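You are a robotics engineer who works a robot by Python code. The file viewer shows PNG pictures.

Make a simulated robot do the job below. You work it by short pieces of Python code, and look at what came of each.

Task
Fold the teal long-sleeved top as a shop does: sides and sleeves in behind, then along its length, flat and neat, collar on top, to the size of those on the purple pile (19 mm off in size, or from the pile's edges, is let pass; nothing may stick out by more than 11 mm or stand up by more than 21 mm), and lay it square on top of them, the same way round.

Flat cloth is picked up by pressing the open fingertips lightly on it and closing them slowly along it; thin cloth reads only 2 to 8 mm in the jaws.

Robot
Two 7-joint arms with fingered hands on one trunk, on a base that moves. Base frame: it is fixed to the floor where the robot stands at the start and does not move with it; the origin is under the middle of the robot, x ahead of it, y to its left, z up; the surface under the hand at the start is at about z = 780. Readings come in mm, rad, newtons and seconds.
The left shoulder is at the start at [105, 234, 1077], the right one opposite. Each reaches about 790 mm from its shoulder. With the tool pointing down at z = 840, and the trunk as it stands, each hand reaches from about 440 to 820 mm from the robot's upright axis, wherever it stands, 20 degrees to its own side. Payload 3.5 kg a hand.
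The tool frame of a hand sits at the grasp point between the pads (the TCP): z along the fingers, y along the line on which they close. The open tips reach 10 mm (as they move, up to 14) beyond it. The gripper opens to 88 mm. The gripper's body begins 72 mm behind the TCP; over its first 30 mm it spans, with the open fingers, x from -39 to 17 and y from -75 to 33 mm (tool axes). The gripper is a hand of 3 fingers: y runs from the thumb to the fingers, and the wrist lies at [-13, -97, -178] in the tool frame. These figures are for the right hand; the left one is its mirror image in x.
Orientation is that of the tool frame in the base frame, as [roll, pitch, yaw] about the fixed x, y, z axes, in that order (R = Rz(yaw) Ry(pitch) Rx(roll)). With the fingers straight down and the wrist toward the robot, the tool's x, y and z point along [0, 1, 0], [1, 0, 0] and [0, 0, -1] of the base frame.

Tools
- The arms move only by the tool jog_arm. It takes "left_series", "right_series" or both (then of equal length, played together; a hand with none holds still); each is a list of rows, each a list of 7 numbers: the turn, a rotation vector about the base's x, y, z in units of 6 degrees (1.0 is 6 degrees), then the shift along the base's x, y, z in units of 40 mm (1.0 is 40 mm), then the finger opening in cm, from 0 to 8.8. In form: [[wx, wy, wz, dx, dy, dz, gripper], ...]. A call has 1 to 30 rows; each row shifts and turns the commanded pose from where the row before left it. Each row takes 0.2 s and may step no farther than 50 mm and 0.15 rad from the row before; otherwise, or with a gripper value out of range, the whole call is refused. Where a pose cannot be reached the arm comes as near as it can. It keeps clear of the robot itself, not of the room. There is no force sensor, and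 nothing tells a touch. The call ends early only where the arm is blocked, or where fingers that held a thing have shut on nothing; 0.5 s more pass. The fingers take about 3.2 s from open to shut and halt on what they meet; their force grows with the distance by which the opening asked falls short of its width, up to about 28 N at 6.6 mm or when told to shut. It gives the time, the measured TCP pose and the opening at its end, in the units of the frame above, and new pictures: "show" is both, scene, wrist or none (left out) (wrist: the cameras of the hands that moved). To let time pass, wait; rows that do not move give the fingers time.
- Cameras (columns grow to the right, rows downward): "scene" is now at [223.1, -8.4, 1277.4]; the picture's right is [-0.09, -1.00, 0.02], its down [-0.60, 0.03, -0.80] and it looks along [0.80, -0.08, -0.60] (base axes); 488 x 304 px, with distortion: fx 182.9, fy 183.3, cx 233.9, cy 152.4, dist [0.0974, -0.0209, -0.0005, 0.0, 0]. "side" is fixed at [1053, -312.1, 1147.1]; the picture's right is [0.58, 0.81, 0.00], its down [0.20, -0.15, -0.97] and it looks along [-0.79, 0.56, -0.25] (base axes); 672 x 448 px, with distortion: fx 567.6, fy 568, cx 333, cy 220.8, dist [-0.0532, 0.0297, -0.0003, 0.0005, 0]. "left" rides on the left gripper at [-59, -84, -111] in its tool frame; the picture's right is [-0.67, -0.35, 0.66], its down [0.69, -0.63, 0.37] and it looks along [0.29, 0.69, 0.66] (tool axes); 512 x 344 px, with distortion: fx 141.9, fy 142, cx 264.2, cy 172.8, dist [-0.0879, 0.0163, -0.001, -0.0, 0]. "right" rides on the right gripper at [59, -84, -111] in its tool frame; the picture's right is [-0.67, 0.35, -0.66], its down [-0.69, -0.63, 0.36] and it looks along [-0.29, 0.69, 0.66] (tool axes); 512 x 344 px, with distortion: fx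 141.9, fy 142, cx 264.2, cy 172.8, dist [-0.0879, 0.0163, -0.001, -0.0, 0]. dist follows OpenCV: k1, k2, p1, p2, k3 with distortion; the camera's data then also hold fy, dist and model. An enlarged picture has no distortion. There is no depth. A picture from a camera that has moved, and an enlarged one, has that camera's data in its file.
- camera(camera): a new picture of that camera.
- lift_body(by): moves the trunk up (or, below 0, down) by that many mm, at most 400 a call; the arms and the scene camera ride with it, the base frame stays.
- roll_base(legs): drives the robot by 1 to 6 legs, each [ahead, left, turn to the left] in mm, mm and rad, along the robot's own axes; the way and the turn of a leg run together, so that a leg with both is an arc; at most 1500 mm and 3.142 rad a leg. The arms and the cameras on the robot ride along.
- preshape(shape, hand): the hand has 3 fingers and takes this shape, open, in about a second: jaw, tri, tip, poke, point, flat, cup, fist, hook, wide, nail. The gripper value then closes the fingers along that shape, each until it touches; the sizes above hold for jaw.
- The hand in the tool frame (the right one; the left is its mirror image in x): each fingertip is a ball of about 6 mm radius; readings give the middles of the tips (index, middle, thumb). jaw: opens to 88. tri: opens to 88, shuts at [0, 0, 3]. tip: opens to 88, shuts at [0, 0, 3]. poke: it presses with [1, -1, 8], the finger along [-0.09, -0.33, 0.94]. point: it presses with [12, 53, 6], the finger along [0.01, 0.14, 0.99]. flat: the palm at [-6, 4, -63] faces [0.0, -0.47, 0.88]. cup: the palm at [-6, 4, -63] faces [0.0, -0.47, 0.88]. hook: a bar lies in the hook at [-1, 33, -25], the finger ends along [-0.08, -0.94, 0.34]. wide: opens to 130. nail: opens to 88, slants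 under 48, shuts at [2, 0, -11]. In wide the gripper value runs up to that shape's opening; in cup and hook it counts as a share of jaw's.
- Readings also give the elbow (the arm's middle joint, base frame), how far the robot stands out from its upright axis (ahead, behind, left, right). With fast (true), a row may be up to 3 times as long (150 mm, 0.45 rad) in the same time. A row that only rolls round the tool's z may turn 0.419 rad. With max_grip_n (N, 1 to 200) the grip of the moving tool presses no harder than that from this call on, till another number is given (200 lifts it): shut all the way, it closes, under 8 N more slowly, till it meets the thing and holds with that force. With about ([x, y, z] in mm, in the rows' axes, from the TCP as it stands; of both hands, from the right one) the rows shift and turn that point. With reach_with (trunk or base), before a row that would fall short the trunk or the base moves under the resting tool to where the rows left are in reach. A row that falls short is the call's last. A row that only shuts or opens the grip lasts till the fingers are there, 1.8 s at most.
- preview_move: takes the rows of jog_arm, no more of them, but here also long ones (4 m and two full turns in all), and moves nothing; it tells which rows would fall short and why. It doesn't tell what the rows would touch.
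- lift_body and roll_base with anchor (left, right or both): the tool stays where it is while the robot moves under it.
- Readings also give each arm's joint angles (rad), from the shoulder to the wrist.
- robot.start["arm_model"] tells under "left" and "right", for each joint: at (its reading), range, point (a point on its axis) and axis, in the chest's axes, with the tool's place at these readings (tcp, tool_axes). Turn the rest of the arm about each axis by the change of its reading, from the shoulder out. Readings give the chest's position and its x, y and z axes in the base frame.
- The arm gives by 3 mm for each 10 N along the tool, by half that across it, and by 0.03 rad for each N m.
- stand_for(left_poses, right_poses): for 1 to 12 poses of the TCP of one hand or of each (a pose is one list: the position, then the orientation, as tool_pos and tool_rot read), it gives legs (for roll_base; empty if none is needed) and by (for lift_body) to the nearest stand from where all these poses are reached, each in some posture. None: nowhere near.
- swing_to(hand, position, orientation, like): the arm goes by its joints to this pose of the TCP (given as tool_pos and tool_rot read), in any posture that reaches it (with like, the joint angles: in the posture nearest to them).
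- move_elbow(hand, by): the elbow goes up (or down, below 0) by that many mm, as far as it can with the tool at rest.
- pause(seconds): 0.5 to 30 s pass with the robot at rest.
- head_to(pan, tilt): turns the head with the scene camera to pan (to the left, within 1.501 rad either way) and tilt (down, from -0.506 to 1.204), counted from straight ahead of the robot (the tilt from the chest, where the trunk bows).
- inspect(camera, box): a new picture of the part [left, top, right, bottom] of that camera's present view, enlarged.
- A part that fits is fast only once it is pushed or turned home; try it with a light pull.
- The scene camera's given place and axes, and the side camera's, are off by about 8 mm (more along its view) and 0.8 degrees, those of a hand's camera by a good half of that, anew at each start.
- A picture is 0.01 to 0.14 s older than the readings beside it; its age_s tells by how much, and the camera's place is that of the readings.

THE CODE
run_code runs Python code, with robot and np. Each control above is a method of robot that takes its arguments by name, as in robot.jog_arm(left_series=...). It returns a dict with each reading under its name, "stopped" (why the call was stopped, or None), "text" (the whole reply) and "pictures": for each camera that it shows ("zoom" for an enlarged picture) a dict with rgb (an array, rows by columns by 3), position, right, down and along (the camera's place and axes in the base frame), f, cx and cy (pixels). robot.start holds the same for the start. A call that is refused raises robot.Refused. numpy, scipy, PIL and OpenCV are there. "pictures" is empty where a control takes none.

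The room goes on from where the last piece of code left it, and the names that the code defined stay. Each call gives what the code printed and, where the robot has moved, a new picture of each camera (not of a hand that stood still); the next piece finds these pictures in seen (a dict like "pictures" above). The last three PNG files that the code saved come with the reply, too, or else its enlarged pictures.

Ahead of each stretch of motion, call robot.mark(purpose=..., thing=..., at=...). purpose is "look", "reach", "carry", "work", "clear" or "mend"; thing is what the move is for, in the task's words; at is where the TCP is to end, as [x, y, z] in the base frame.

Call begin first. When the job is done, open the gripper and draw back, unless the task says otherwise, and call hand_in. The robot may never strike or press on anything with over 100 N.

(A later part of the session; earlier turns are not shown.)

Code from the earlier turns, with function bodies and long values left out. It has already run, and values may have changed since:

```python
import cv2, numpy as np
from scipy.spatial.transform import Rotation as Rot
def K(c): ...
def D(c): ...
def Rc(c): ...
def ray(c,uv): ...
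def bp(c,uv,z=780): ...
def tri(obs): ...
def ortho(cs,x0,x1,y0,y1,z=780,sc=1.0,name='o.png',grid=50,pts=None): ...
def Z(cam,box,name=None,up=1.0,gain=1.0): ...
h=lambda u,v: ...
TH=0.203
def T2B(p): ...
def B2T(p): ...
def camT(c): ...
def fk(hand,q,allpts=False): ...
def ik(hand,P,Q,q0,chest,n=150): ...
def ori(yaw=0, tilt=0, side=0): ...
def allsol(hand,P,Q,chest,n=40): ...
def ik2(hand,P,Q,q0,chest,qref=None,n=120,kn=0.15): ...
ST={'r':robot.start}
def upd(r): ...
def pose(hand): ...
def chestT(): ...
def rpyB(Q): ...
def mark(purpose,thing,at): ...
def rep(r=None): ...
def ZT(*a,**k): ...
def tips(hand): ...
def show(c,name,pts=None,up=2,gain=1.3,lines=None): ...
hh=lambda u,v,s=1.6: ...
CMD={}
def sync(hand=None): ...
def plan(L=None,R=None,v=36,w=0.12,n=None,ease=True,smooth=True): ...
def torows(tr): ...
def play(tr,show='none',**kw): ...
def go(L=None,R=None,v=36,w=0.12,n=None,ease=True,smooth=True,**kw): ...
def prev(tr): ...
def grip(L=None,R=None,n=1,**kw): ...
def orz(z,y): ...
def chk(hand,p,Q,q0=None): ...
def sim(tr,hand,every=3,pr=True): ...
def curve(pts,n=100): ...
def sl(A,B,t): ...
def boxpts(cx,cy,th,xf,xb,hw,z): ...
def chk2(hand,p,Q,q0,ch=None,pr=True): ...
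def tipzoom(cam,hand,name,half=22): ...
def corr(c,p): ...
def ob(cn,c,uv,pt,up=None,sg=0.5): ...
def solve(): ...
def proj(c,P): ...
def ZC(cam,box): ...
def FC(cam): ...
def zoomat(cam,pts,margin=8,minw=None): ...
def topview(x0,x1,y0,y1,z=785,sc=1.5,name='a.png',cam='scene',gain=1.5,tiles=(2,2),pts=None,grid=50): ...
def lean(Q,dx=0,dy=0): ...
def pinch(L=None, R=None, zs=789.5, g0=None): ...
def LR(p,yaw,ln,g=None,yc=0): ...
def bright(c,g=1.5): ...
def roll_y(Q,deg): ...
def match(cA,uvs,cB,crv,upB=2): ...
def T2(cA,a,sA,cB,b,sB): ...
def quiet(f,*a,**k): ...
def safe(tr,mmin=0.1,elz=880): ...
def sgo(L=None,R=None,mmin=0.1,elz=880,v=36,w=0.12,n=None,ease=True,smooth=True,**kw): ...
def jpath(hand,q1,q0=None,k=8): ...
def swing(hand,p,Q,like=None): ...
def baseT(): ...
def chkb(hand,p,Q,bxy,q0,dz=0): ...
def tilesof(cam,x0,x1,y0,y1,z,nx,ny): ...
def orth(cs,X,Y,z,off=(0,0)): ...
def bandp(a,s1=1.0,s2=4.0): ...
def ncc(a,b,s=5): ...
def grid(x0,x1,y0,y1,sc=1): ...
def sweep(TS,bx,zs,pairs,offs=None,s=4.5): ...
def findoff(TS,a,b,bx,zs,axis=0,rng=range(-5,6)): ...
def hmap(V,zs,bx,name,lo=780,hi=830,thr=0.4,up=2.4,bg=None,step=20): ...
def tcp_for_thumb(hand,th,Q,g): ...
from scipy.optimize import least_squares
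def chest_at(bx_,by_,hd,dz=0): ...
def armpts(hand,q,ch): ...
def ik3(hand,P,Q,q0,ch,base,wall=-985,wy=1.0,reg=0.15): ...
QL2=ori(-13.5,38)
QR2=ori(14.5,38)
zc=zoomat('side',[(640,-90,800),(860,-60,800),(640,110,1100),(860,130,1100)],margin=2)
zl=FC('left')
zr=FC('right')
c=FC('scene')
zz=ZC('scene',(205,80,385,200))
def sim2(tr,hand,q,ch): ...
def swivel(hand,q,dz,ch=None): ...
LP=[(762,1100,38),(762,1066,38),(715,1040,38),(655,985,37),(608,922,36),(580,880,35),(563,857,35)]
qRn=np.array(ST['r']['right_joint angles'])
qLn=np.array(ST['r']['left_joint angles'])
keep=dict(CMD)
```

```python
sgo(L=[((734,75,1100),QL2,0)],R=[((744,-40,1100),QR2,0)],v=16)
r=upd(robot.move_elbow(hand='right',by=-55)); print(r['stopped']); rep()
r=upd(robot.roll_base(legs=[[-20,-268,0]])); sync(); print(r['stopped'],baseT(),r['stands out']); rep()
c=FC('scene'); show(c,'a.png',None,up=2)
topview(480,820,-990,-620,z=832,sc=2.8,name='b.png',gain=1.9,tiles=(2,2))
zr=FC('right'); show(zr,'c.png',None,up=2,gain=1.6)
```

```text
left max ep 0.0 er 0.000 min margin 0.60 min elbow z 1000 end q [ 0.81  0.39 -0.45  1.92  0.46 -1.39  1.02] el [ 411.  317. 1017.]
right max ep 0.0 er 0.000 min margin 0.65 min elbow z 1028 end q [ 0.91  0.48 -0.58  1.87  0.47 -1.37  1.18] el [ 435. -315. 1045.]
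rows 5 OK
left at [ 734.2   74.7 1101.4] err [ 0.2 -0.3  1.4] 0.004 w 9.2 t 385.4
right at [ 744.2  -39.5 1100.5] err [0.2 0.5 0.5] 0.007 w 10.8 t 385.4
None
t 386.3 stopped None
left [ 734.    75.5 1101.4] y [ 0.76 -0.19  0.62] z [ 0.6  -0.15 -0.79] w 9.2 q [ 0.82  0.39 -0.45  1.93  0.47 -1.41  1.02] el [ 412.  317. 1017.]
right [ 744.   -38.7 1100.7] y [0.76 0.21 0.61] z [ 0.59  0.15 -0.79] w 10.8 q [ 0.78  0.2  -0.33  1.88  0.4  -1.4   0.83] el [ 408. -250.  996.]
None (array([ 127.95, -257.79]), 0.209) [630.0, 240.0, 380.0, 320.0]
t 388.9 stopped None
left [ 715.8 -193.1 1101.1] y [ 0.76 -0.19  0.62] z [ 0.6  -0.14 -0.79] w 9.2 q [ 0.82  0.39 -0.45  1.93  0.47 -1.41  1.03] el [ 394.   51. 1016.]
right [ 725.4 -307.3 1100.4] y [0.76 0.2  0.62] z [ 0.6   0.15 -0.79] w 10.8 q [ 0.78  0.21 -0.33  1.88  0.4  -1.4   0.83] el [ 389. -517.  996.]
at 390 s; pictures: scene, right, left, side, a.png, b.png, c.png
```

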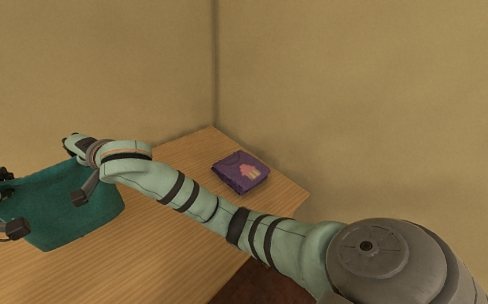

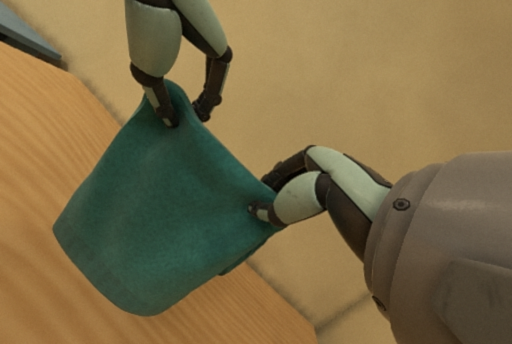

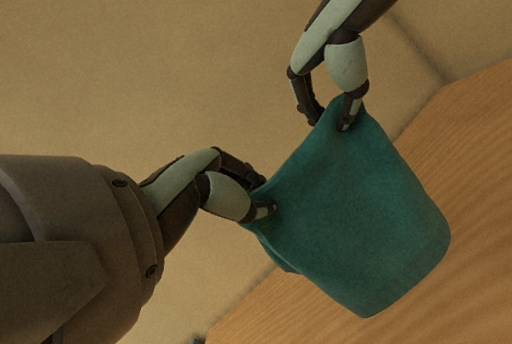

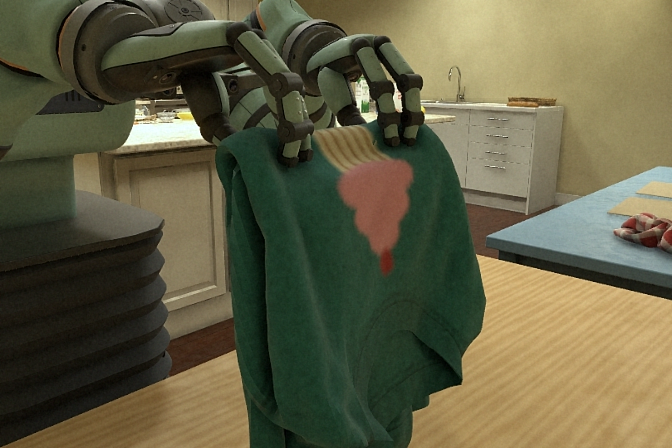

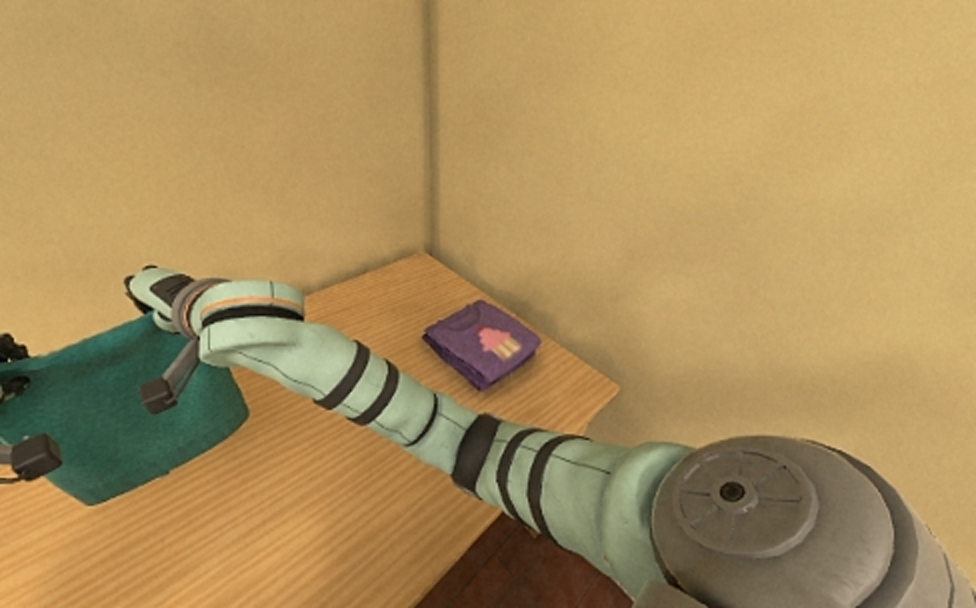

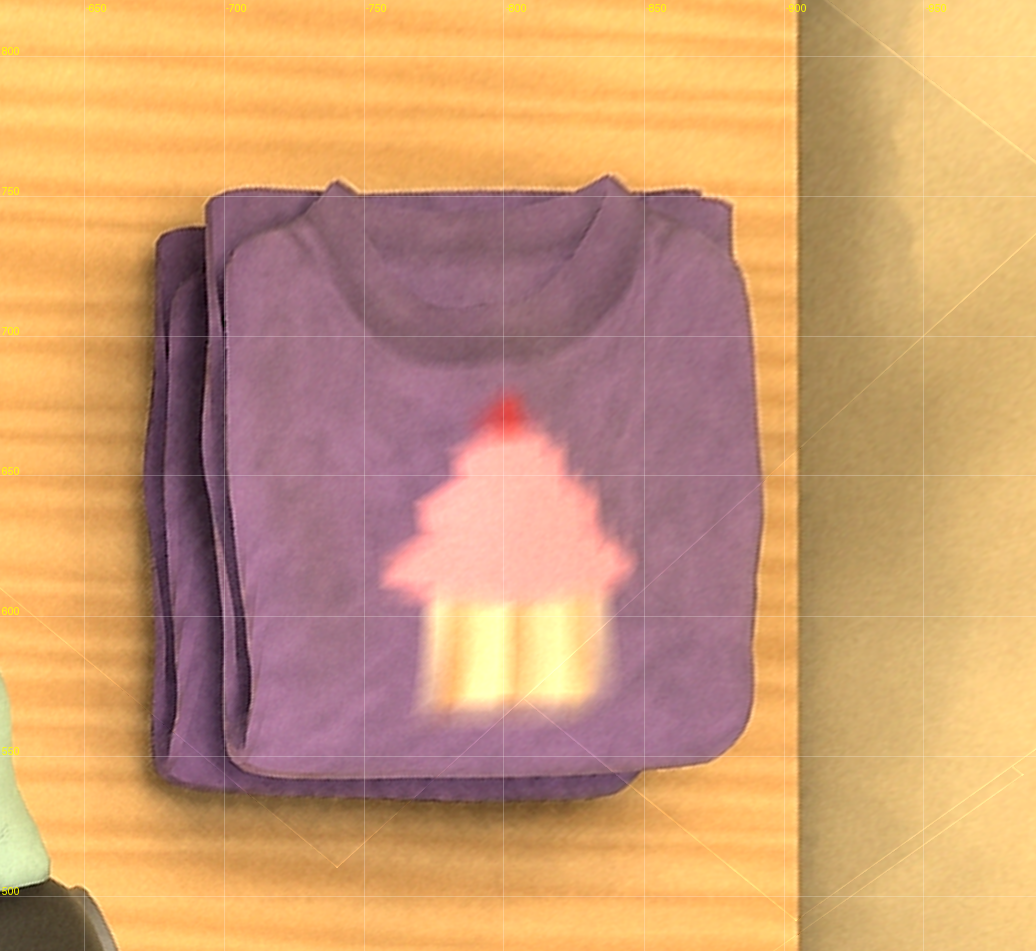

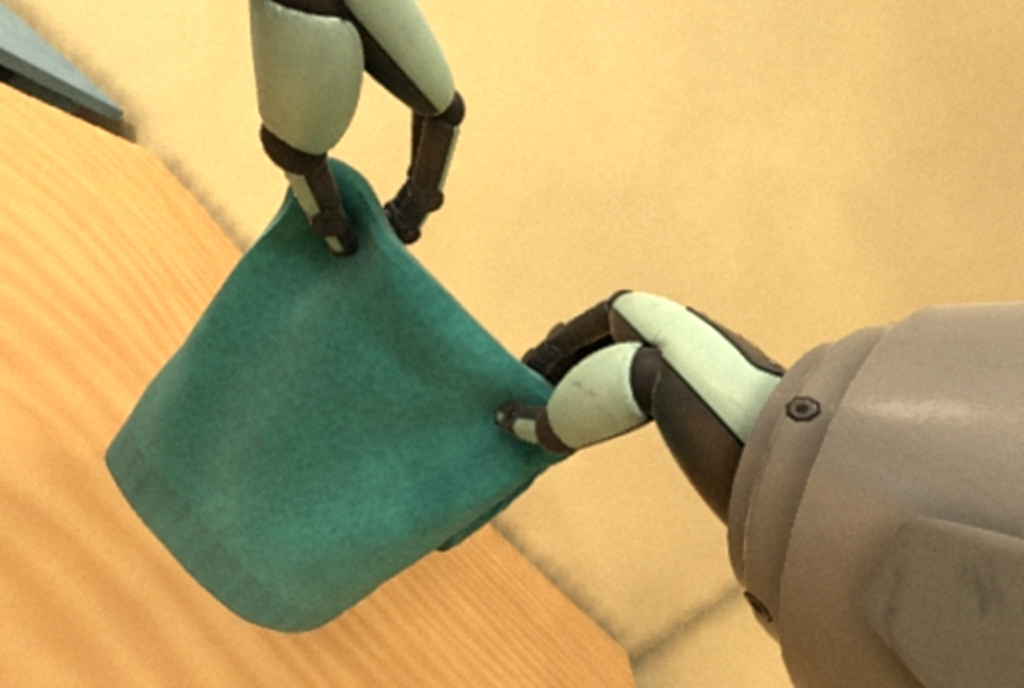

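```python
pb=(520,800,-930,-660)
TP={'old':[zz],'new':tilesof('scene',*pb,(790,845),1,1)}
zs=np.arange(776,860,1.0)
d=findoff(TP,'new','old',(560,750,-880,-710),zs,0,range(-5,6))
V=sweep(TP,pb,zs,[('new','old')],{'old':(d,0)},s=6)
X,Y=grid(*pb)
Hp=hmap(V,zs,pb,'a.png',bg=orth(TP['new'],X,Y,825),thr=0.45,hi=850,up=3.4,step=15)
show(TP['new'][0],'b.png',None,up=2,gain=2.0); show(zz,'c.png',None,up=2,gain=2.0)
```

```text
new old {-5: np.float32(0.44), -4: np.float32(0.456), -3: np.float32(0.484), -2: np.float32(0.531), -1: np.float32(0.599), 0: np.float32(0.672), 1: np.float32(0.727), 2: np.float32(0.744), 3: np.float32(0.716), 4: np.float32(0.657), 5: np.float32(0.593)}
at 390 s; pictures: a.png, b.png, c.png
```

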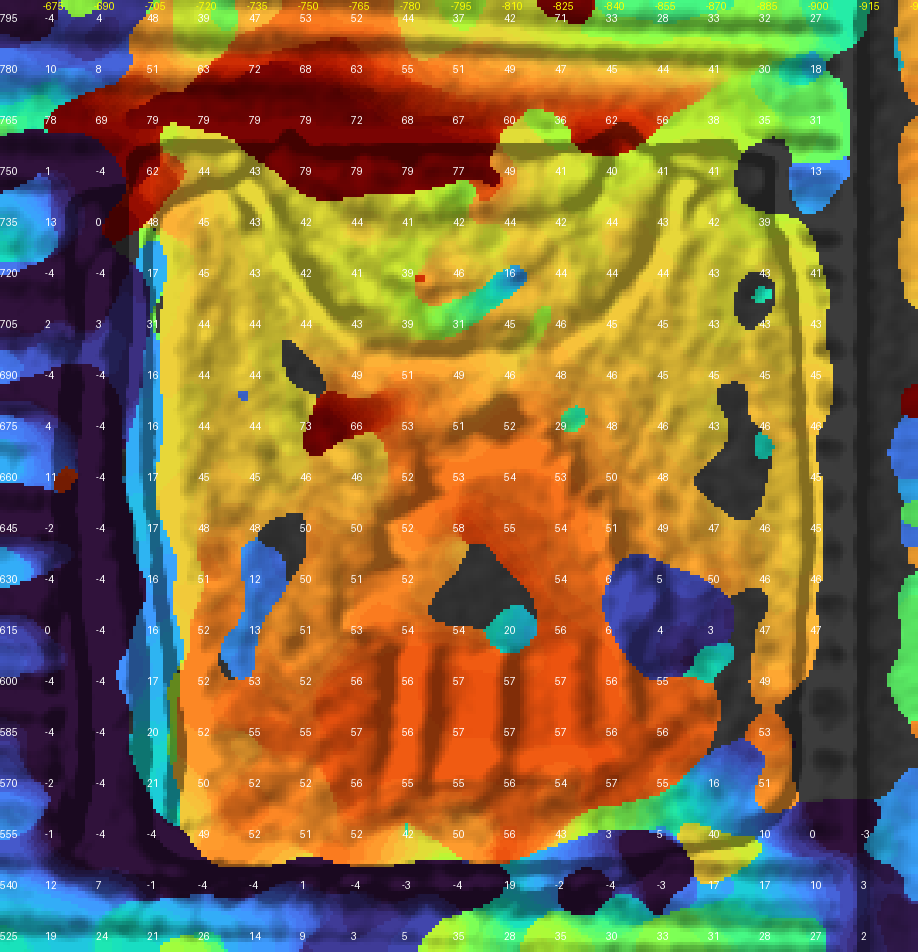

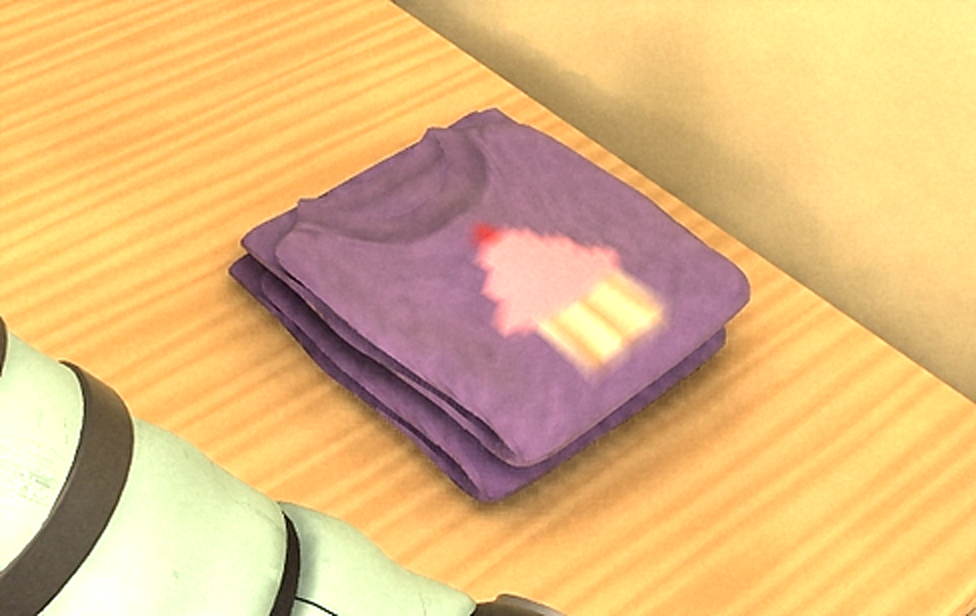

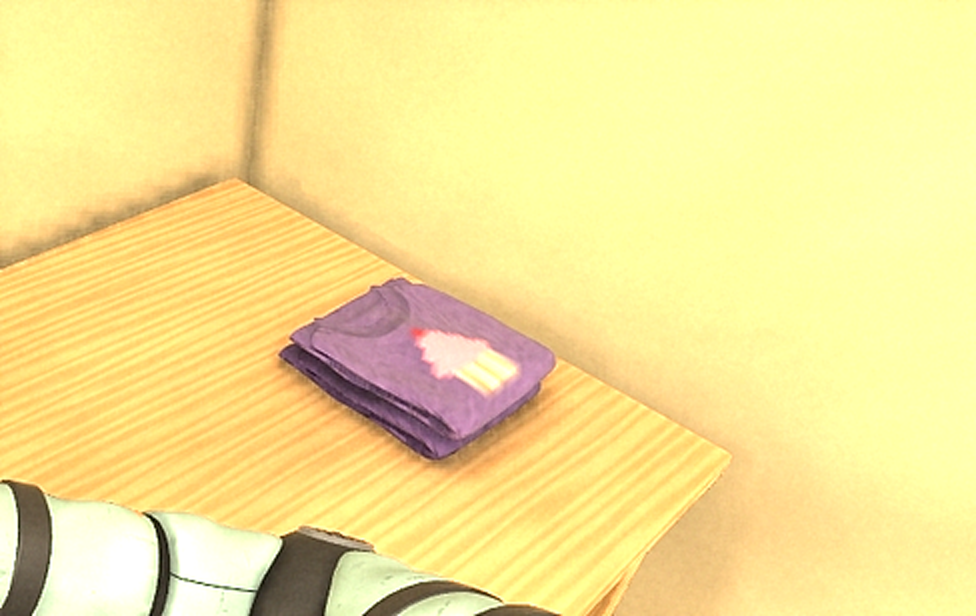

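```python
import inspect as _i
rep()
print(baseT())
```

```text
t 388.9 stopped None
left [ 715.8 -193.1 1101.1] y [ 0.76 -0.19  0.62] z [ 0.6  -0.14 -0.79] w 9.2 q [ 0.82  0.39 -0.45  1.93  0.47 -1.41  1.03] el [ 394.   51. 1016.]
right [ 725.4 -307.3 1100.4] y [0.76 0.2  0.62] z [ 0.6   0.15 -0.79] w 10.8 q [ 0.78  0.21 -0.33  1.88  0.4  -1.4   0.83] el [ 389. -517.  996.]
(array([ 127.95, -257.79]), 0.209)
at 390 s; pictures: none, as the robot has not moved
```

```python
c=FC('scene'); show(c,'a.png',None,up=2)
c2=FC('side'); show(c2,'b.png',None,up=1.5)
```

```text
at 390 s; pictures: a.png, b.png
```

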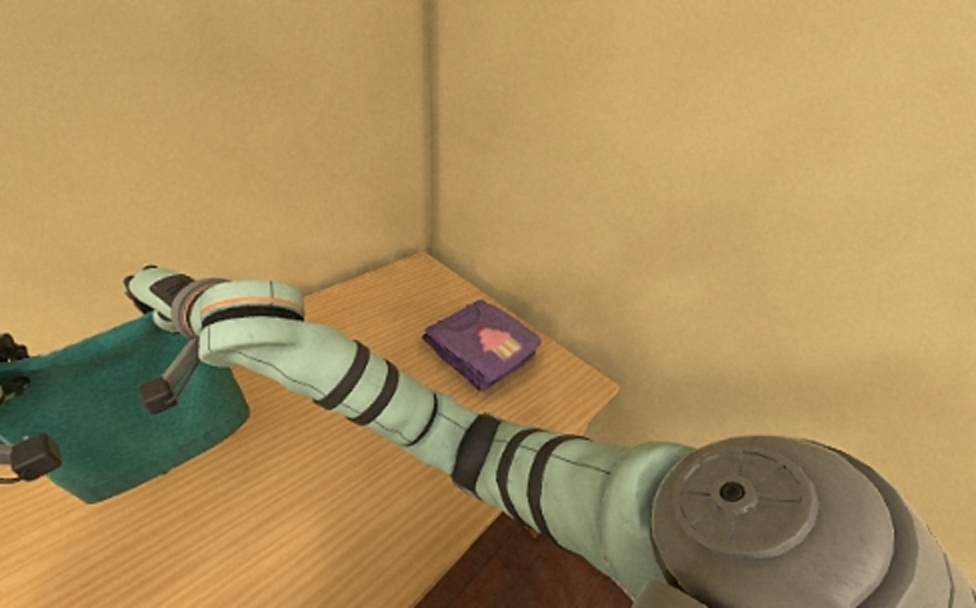

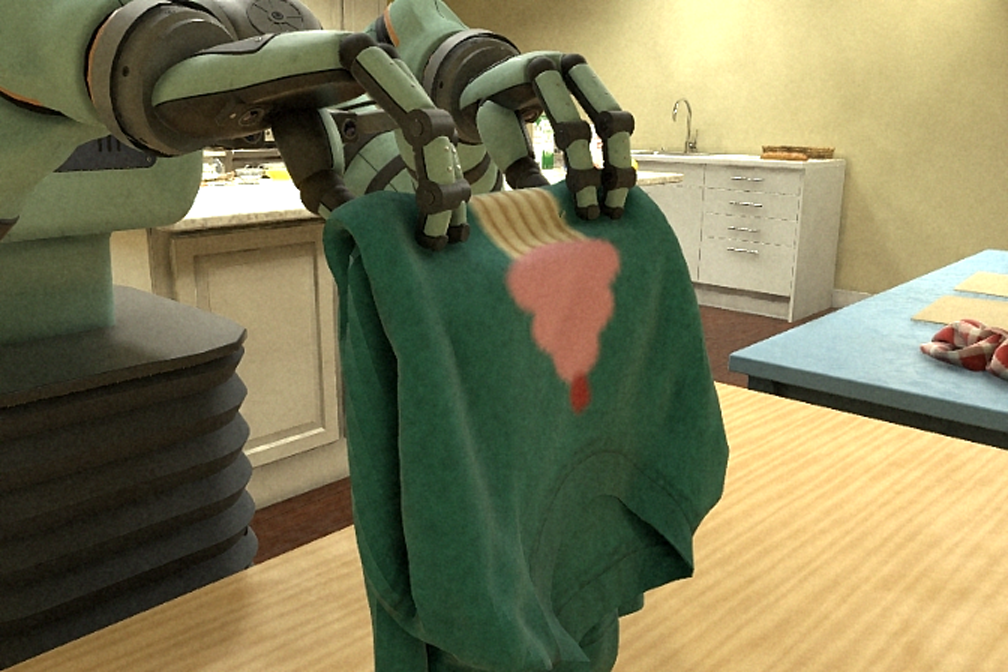

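```python
def laypath(yc=-800,yl=-18,yr=10,half=57):
    xs=[(765,1100,38),(765,1052,38),(718,1028,38),(658,975,37),(611,915,36),(583,876,35),(566,855,35)]
    L=[([x,yc+half,z],ori(yl,t),0) for x,z,t in xs];R=[([x,yc-half,z],ori(yr,t),0) for x,z,t in xs]
    return L,R
def trystand(bx_,by_,hd,dz=0,**kw):
    ch=chest_at(bx_,by_,hd,dz);old=dict(CMD)
    qs={h:np.array(ST['r'][h+'_joints'] if h+'_joints' in ST['r'] else None) for h in ('left','right')}
    for h in qs:
        p,Rr,*_=armpts(h,qs[h],ch);CMD[h]=(p,Rr)
    st={h:CMD[h][0].round() for h in qs}
    L,R=laypath(**kw);tr=plan(L,R);CMD.update(old)
    s=f'{bx_},{by_},{hd},{dz} start {st["left"]} {st["right"]}'
    for h in qs:
        o=sim2(tr,h,qs[h],ch)
        s+='\n   %s ep %.1f m %.2f elz %.0f ely %.0f wy %.0f  end el %s'%(h,max(a[1] for a in o),min(a[3] for a in o),min(a[4][2] for a in o),min(a[4][1] for a in o),min(a[5][1] for a in o),o[-1][4].round())
    print(s)
print([k for k in ST['r'].keys()])
```

```text
['stopped', 'text', 't', 'left_tool_pos', 'left_tool_rot', 'left_width', 'left_shape', 'left_fingertips', 'left_joint angles', 'left_elbow', 'right_tool_pos', 'right_tool_rot', 'right_width', 'right_shape', 'right_fingertips', 'right_joint angles', 'right_elbow', 'trunk travel left (down, up)', 'robot x, y, heading', 'stands out', 'chest position', 'chest axes', 'head pan, tilt', 'pictures']
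at 390 s; pictures: none, as the robot has not moved
```

```python
def trystand(bx_,by_,hd,dz=0,**kw):
    ch=chest_at(bx_,by_,hd,dz);old=dict(CMD)
    qs={h:np.array(ST['r'][h+'_joint angles']) for h in ('left','right')}
    els={}
    for h in qs:
        p,Rr,sh,el,wr=armpts(h,qs[h],ch);CMD[h]=(p,Rr);els[h]=el
    st={h:CMD[h][0].round() for h in qs}
    L,R=laypath(**kw);tr=plan(L,R);CMD.update(old)
    s=f'{bx_},{by_},{hd},{dz} {kw} start {st["left"]} {st["right"]} elR {els["right"].round()}'
    for h in qs:
        o=sim2(tr,h,qs[h],ch)
        s+='\n   %s ep %.1f m %.2f elz %.0f ely %.0f wy %.0f  end el %s'%(h,max(a[1] for a in o),min(a[3] for a in o),min(a[4][2] for a in o),min(a[4][1] for a in o),min(a[5][1] for a in o),o[-1][4].round())
    print(s)
print(ST['r']['stands out'],ST['r']['trunk travel left (down, up)'])
for a in [(128,-455,-25),(128,-470,-25),(128,-440,-28),(128,-480,-20),(128,-500,-15),(120,-455,-30)]:
    trystand(*a)
trystand(128,-455,-25,yl=-20,yr=6)
```

```text
[630.0, 240.0, 380.0, 320.0] [-282.0, 172.0]
128,-455,-25,0 {} start [ 683. -647. 1104.] [ 644. -755. 1104.] elR [ 253. -802.  996.]
   left ep 0.0 m 0.31 elz 959 ely -418 wy -675  end el [ 382. -388.  959.]
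   right ep 0.0 m 0.66 elz 992 ely -901 wy -902  end el [ 106. -901.  992.]
128,-470,-25,0 {} start [ 683. -662. 1104.] [ 644. -770. 1104.] elR [ 253. -817.  996.]
   left ep 0.0 m 0.35 elz 951 ely -423 wy -675  end el [ 380. -388.  951.]
   right ep 0.0 m 0.66 elz 987 ely -911 wy -902  end el [ 105. -911.  987.]
128,-440,-28,0 {} start [ 672. -661. 1104.] [ 627. -766. 1104.] elR [ 234. -793.  996.]
   left ep 0.0 m 0.31 elz 961 ely -417 wy -675  end el [ 387. -388.  961.]
   right ep 0.0 m 0.59 elz 990 ely -883 wy -902  end el [ 107. -877.  990.]
128,-480,-20,0 {} start [ 698. -623. 1104.] [ 668. -734. 1104.] elR [ 282. -815.  996.]
   left ep 0.0 m 0.32 elz 957 ely -420 wy -675  end el [ 373. -389.  957.]
   right ep 0.0 m 0.66 elz 975 ely -920 wy -902  end el [ 104. -916.  975.]
128,-500,-15,0 {} start [ 708. -593. 1104.] [ 688. -706. 1104.] elR [ 311. -820.  996.]
   left ep 0.0 m 0.32 elz 958 ely -424 wy -675  end el [ 364. -390.  958.]
   right ep 0.0 m 0.67 elz 963 ely -935 wy -902  end el [ 104. -926.  963.]
120,-455,-30,0 {} start [ 656. -695. 1104.] [ 608. -798. 1104.] elR [ 214. -811.  996.]
   left ep 0.0 m 0.37 elz 950 ely -422 wy -675  end el [ 383. -388.  950.]
   right ep 0.0 m 0.40 elz 995 ely -890 wy -902  end el [ 107. -889.  995.]
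128,-455,-25,0 {'yl': -20, 'yr': 6} start [ 683. -647. 1104.] [ 644. -755. 1104.] elR [ 253. -802.  996.]
   left ep 0.0 m 0.33 elz 957 ely -412 wy -669  end el [ 384. -382.  957.]
   right ep 0.0 m 0.65 elz 980 ely -892 wy -889  end el [ 102. -889.  980.]
at 390 s; pictures: none, as the robot has not moved
```

```python
b,h0=baseT();th0=h0-TH
tgt=np.array([126,-447.]);hd=np.radians(-27);phi=hd-th0
d=tgt-b;a=-th0-phi/2
leg=np.array([[np.cos(a),-np.sin(a)],[np.sin(a),np.cos(a)]])@d/np.sinc(phi/2/np.pi)
print(leg,phi)
mark('carry','teal long-sleeved top',[566,-800,855])
r=upd(robot.roll_base(legs=[[float(leg[0]),float(leg[1]),float(phi)]]));sync();print(r['stopped'])
r=upd(robot.head_to(pan=-0.12,tilt=0.75));sync()
rep();print(baseT(),np.degrees(baseT()[1]-TH))
c=FC('scene'); show(c,'a.png',None,up=2)
```

```text
[  42.11 -186.33] -0.477238898038469
None
t 393.9 stopped None
left [ 675.8 -664.7 1101.1] y [ 0.59 -0.52  0.62] z [ 0.46 -0.41 -0.79] w 7.3 q [ 0.82  0.39 -0.45  1.93  0.47 -1.41  1.03] el [ 503. -301. 1016.]
right [ 631.5 -770.4 1100.5] y [ 0.77 -0.17  0.62] z [ 0.6  -0.14 -0.79] w 10.5 q [ 0.78  0.21 -0.33  1.88  0.4  -1.4   0.83] el [ 236. -802.  996.]
(array([ 117.92, -452.87]), -0.273) -27.272791048227187
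at 394 s; pictures: scene, right, left, side, a.png
```

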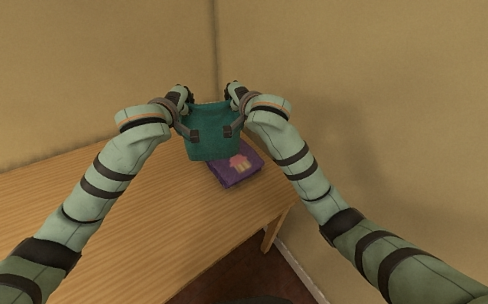

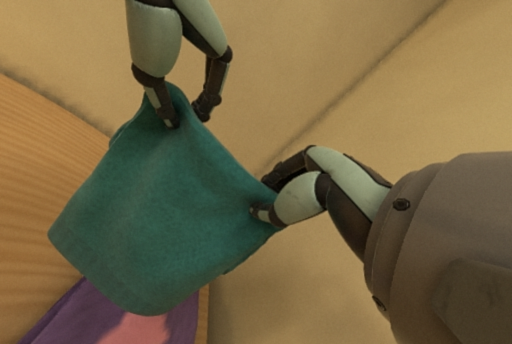

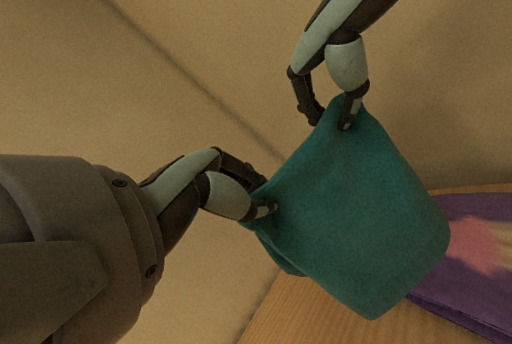

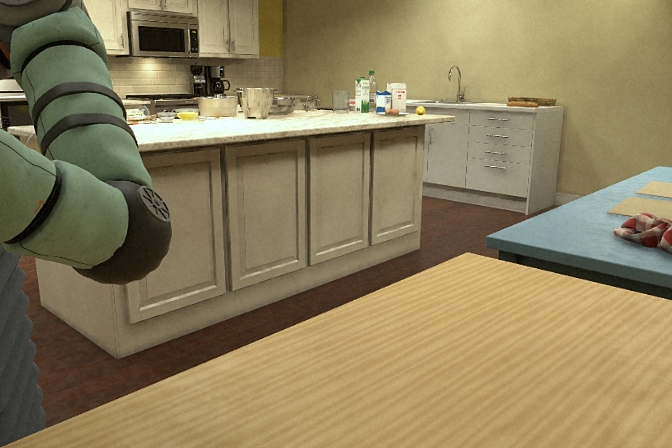

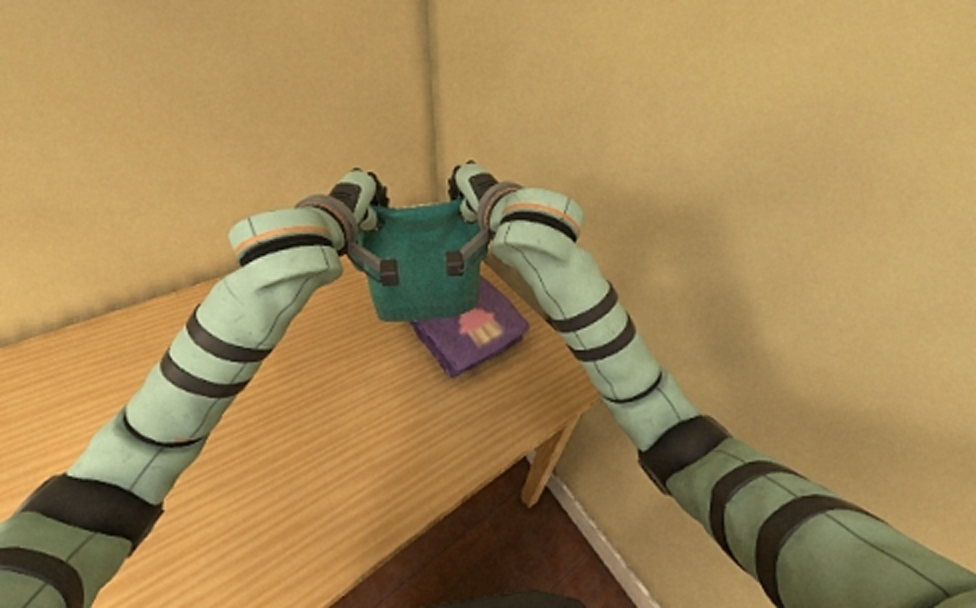

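```python
topview(500,820,-960,-640,z=833,sc=2.5,name='a.png',gain=1.6,tiles=(1,1),grid=20)
topview(500,820,-960,-640,z=833,sc=2.5,name='b.png',cam='left',gain=2.0,tiles=(1,1),grid=20)
topview(500,820,-960,-640,z=833,sc=2.5,name='c.png',cam='right',gain=2.0,tiles=(1,1),grid=20)
```

```text
at 395 s; pictures: a.png, b.png, c.png
```

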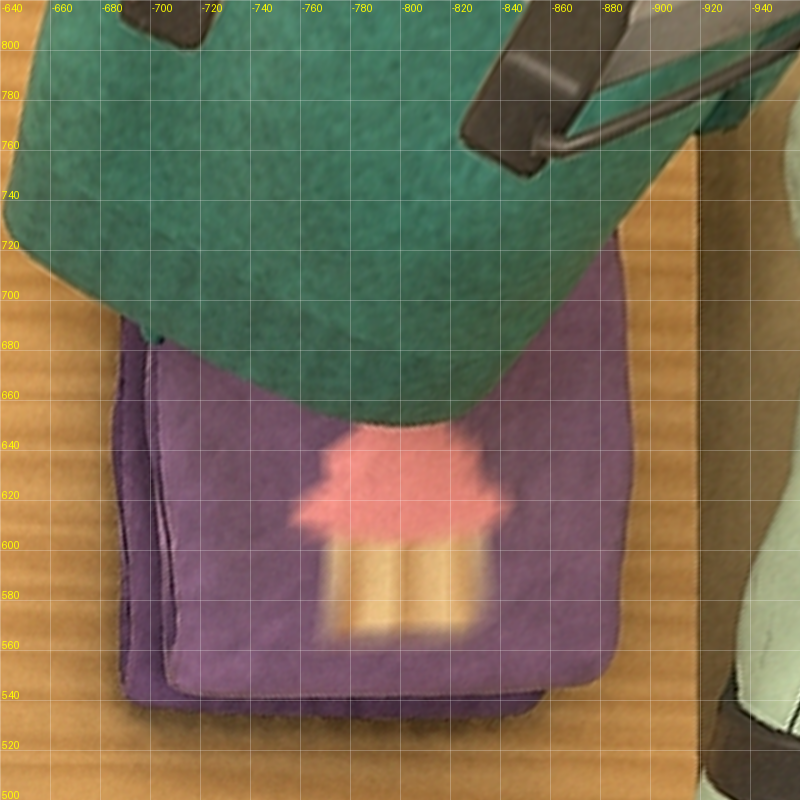

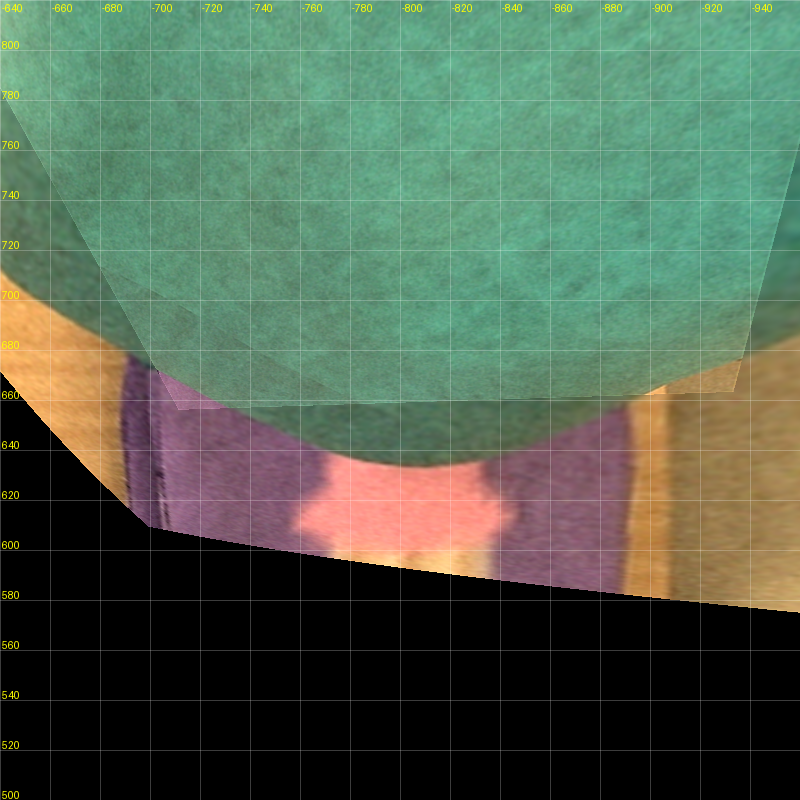

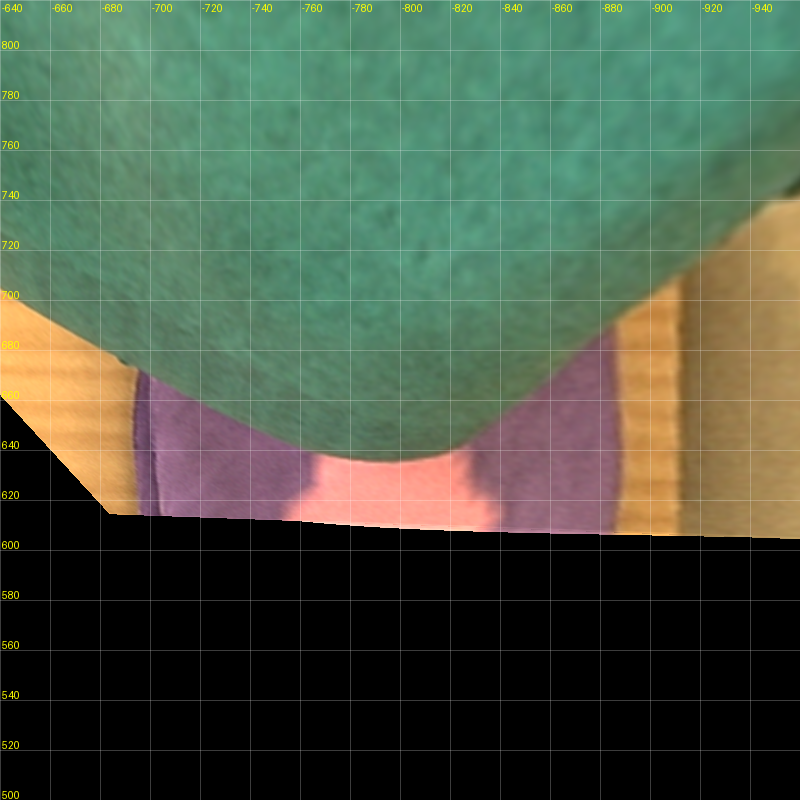

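```python
YC=-799
def LR(x,z,t,g=0,yc=None,yl=-18,yr=10,half=57.3):
    yc=YC if yc is None else yc
    return ([x,yc+half,z],ori(yl,t),g),([x,yc-half,z],ori(yr,t),g)
# keep the spacing on the way: mid way point
def mid(u,x1,z):
    pL,QL=CMD['left'];pR,QR=CMD['right'];c0=(pL+pR)/2;a0=np.arctan2((pL-pR)[0],(pL-pR)[1])
    c=c0*(1-u)+np.array([x1,YC,z])*u;c[2]=z;a=a0*(1-u);d=57.3*np.array([np.sin(a),np.cos(a),0])
    return (c+d,ori(-18-np.degrees(a),38),0),(c-d,ori(10-np.degrees(a),38),0)
W=[mid(0.5,765,1101),mid(0.93,765,1096),LR(765,1064,38)]
tr=plan([w[0] for w in W],[w[1] for w in W],v=16,w=0.05)
for h in tr:
    o=sim2(tr,h,np.array(ST['r'][h+'_joint angles']),chestT());print(h,'ely',min(a[4][1] for a in o),'wy',min(a[5][1] for a in o))
if safe(tr): play(tr)
rep()
```

```text
left ely -411.17298794167056 wy -672.1898726585024
right ely -862.305498826692 wy -901.0973332160128
left max ep 0.0 er 0.000 min margin 0.54 min elbow z 1018 end q [ 1.11  0.14 -0.56  1.17 -0.   -1.34  1.42] el [ 498. -411. 1070.]
right max ep 0.0 er 0.000 min margin 0.63 min elbow z 1001 end q [ 1.24  0.35 -0.43  0.71  1.53 -0.61 -0.52] el [ 304. -840. 1122.]
rows 13 OK
left at [ 765.1 -741.8 1064.6] err [ 0.1 -0.1  0.6] 0.006 w 7.3 t 399.1
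right at [ 764.9 -856.4 1064.1] err [-0.1 -0.1  0.1] 0.005 w 10.5 t 399.1
t 399.1 stopped None
left [ 765.1 -741.8 1064.6] y [ 0.75 -0.25  0.61] z [ 0.58 -0.19 -0.79] w 7.3 q [ 1.11  0.14 -0.56  1.21  0.02 -1.36  1.42] el [ 499. -408. 1069.]
right [ 764.9 -856.4 1064.1] y [0.77 0.14 0.62] z [ 0.61  0.1  -0.79] w 10.5 q [ 1.2   0.35 -0.38  0.78  1.44 -0.63 -0.45] el [ 300. -841. 1114.]
at 399 s; pictures: scene, right, left, side
```

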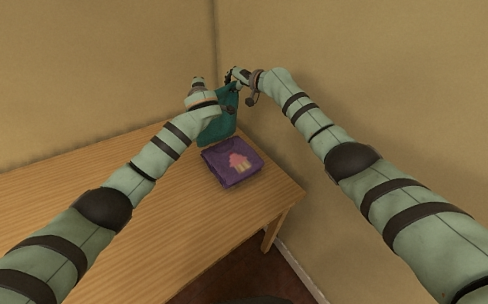

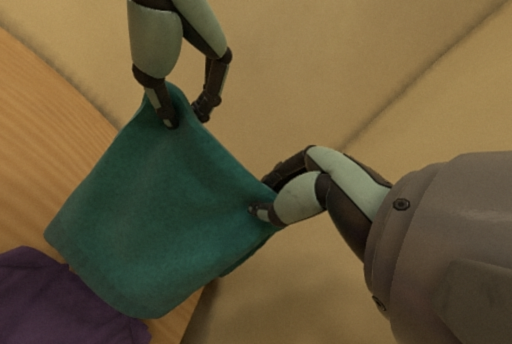

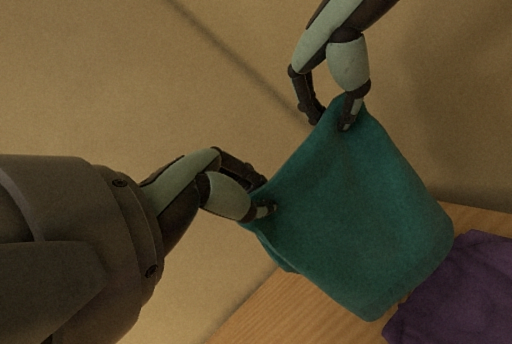

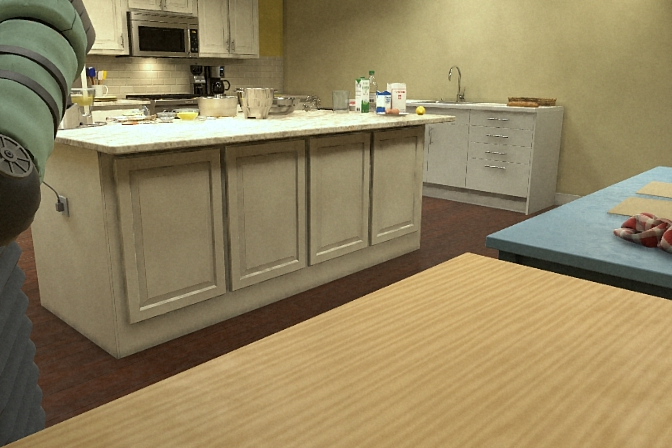

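```python
bxp=[[x,y,z] for x in (700,800) for y in (-910,-690) for z in (800,900)]
zs_=zoomat('scene',bxp,3);zl=zoomat('left',bxp,5);zr=zoomat('right',bxp,5)
show(zs_,'a.png',None,up=2,gain=1.6);show(zl,'b.png',None,up=2,gain=2.2);show(zr,'c.png',None,up=2,gain=2)
```

```text
at 399 s; pictures: a.png, b.png, c.png
```

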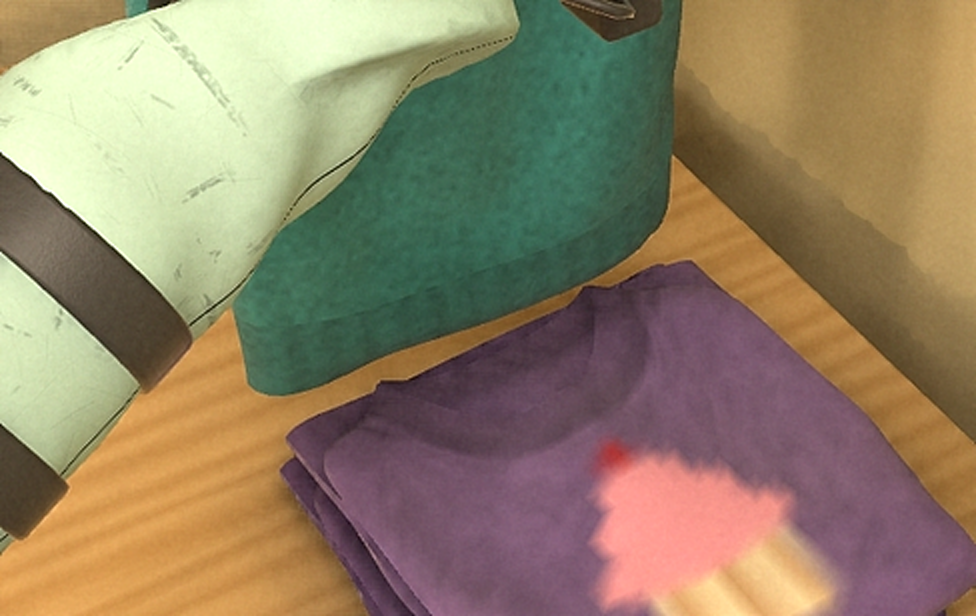

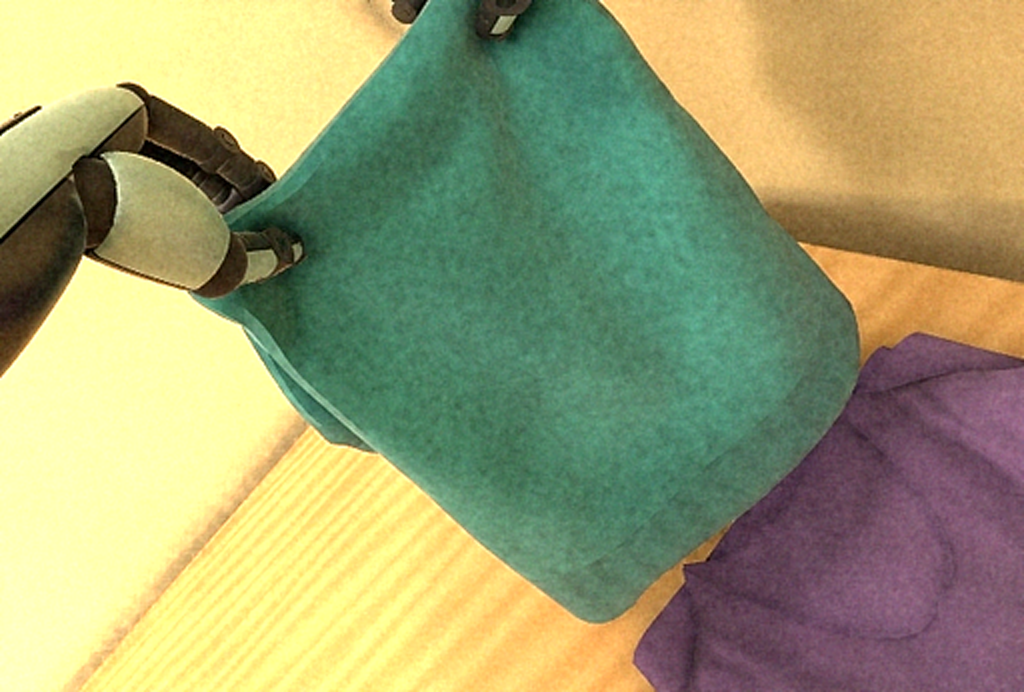

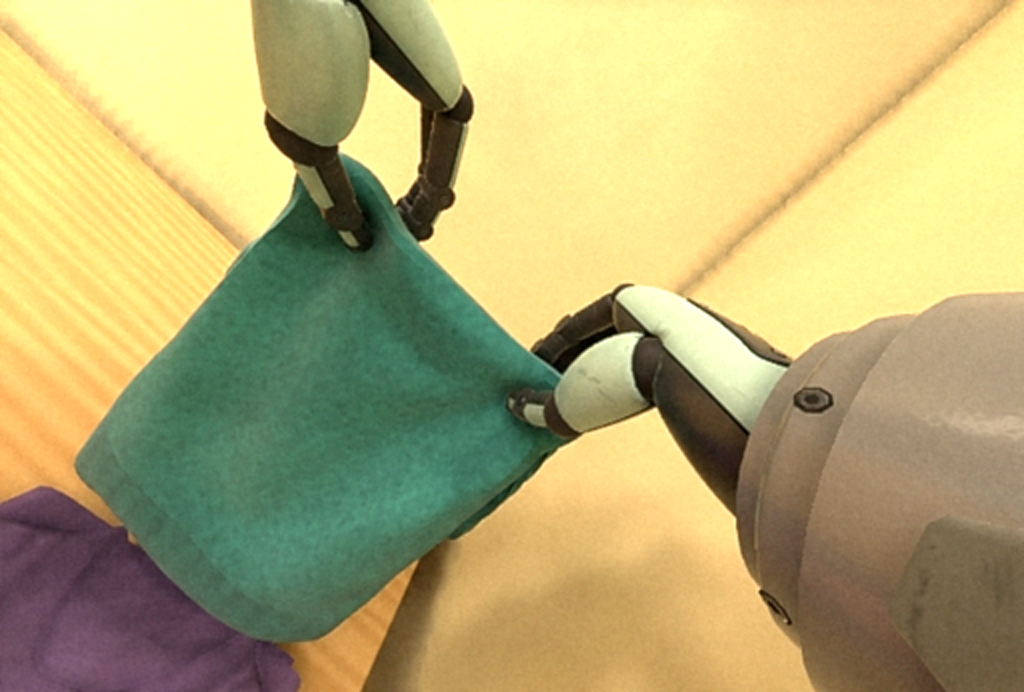

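```python
print('hem L');T2(zs_,(252,388),2,zr,(77,466),2);T2(zl,(598,622),2,zr,(77,466),2);T2(zs_,(262,393),2,zl,(598,622),2)
print('hem R');T2(zs_,(665,225),2,zl,(858,325),2);T2(zs_,(665,225),2,zr,(315,638),2)
print('pile far L');T2(zs_,(287,438),2,zl,(634,660),2);T2(zs_,(287,438),2,zr,(47,487),2);T2(zl,(634,660),2,zr,(47,487),2)
print('pile far R');T2(zs_,(693,261),2,zl,(918,333),2)
print('collar tip L');T2(zs_,(382,381),2,zl,(684,565),2);T2(zs_,(382,381),2,zr,(126,528),2)
print('collar tip R');T2(zs_,(586,287),2,zr,(275,645),2)
```

```text
hem L
(252, 388) (77, 466) [ 771.8 -701.9  831.9] [5.6 5.6]
(598, 622) (77, 466) [ 762.1 -708.5  838.8] [0.1 0.1]
(262, 393) (598, 622) [ 770.6 -704.5  830.8] [4.1 4.1]
hem R
(665, 225) (858, 325) [ 753.7 -879.3  849.1] [0.3 0.3]
(665, 225) (315, 638) [ 761.1 -883.7  841.9] [0.9 0.9]
pile far L
(287, 438) (634, 660) [ 761.5 -705.9  814.7] [1.1 1.1]
(287, 438) (47, 487) [ 761.  -704.8  816.7] [0. 0.]
(634, 660) (47, 487) [ 756.3 -708.2  824.4] [0.8 0.8]
pile far R
(693, 261) (918, 333) [ 756.6 -897.8  817.9] [0.9 0.9]
collar tip L
(382, 381) (684, 565) [ 766.6 -751.6  816.9] [1.1 1.1]
(382, 381) (126, 528) [ 764.6 -750.1  819.8] [0.4 0.4]
collar tip R
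(586, 287) (275, 645) [ 780.3 -866.8  795.9] [8.7 8.7]
at 399 s; pictures: none, as the robot has not moved
```

```python
YC=-801
W=[LR(759,1047,38),LR(728,1026,38),LR(690,1000,37.5),LR(662,976,37)]
sgo([w[0] for w in W],[w[1] for w in W],v=11)
bxp=[[x,y,z] for x in (640,800) for y in (-910,-690) for z in (800,900)]
zs_=zoomat('scene',bxp,3);zl=zoomat('left',bxp,5);zr=zoomat('right',bxp,5)
show(zs_,'a.png',None,up=2,gain=1.6);show(zl,'b.png',None,up=2,gain=2.2);show(zr,'c.png',None,up=2,gain=2)
```

```text
left max ep 0.0 er 0.000 min margin 0.47 min elbow z 1005 end q [ 0.88  0.06 -0.75  1.39 -0.11 -1.54  1.64] el [ 454. -395. 1005.]
right max ep 0.0 er 0.000 min margin 0.69 min elbow z 1023 end q [ 0.79  0.51 -0.42  1.31  1.26 -0.6  -0.23] el [ 199. -879. 1023.]
rows 15 OK
left at [ 661.9 -743.6  976.6] err [-0.1  0.1  0.6] 0.006 w 7.3 t 403.6
right at [ 661.1 -858.7  976.1] err [-0.9 -0.4  0.1] 0.007 w 10.5 t 403.6
at 404 s; pictures: scene, right, left, side, a.png, b.png, c.png
```

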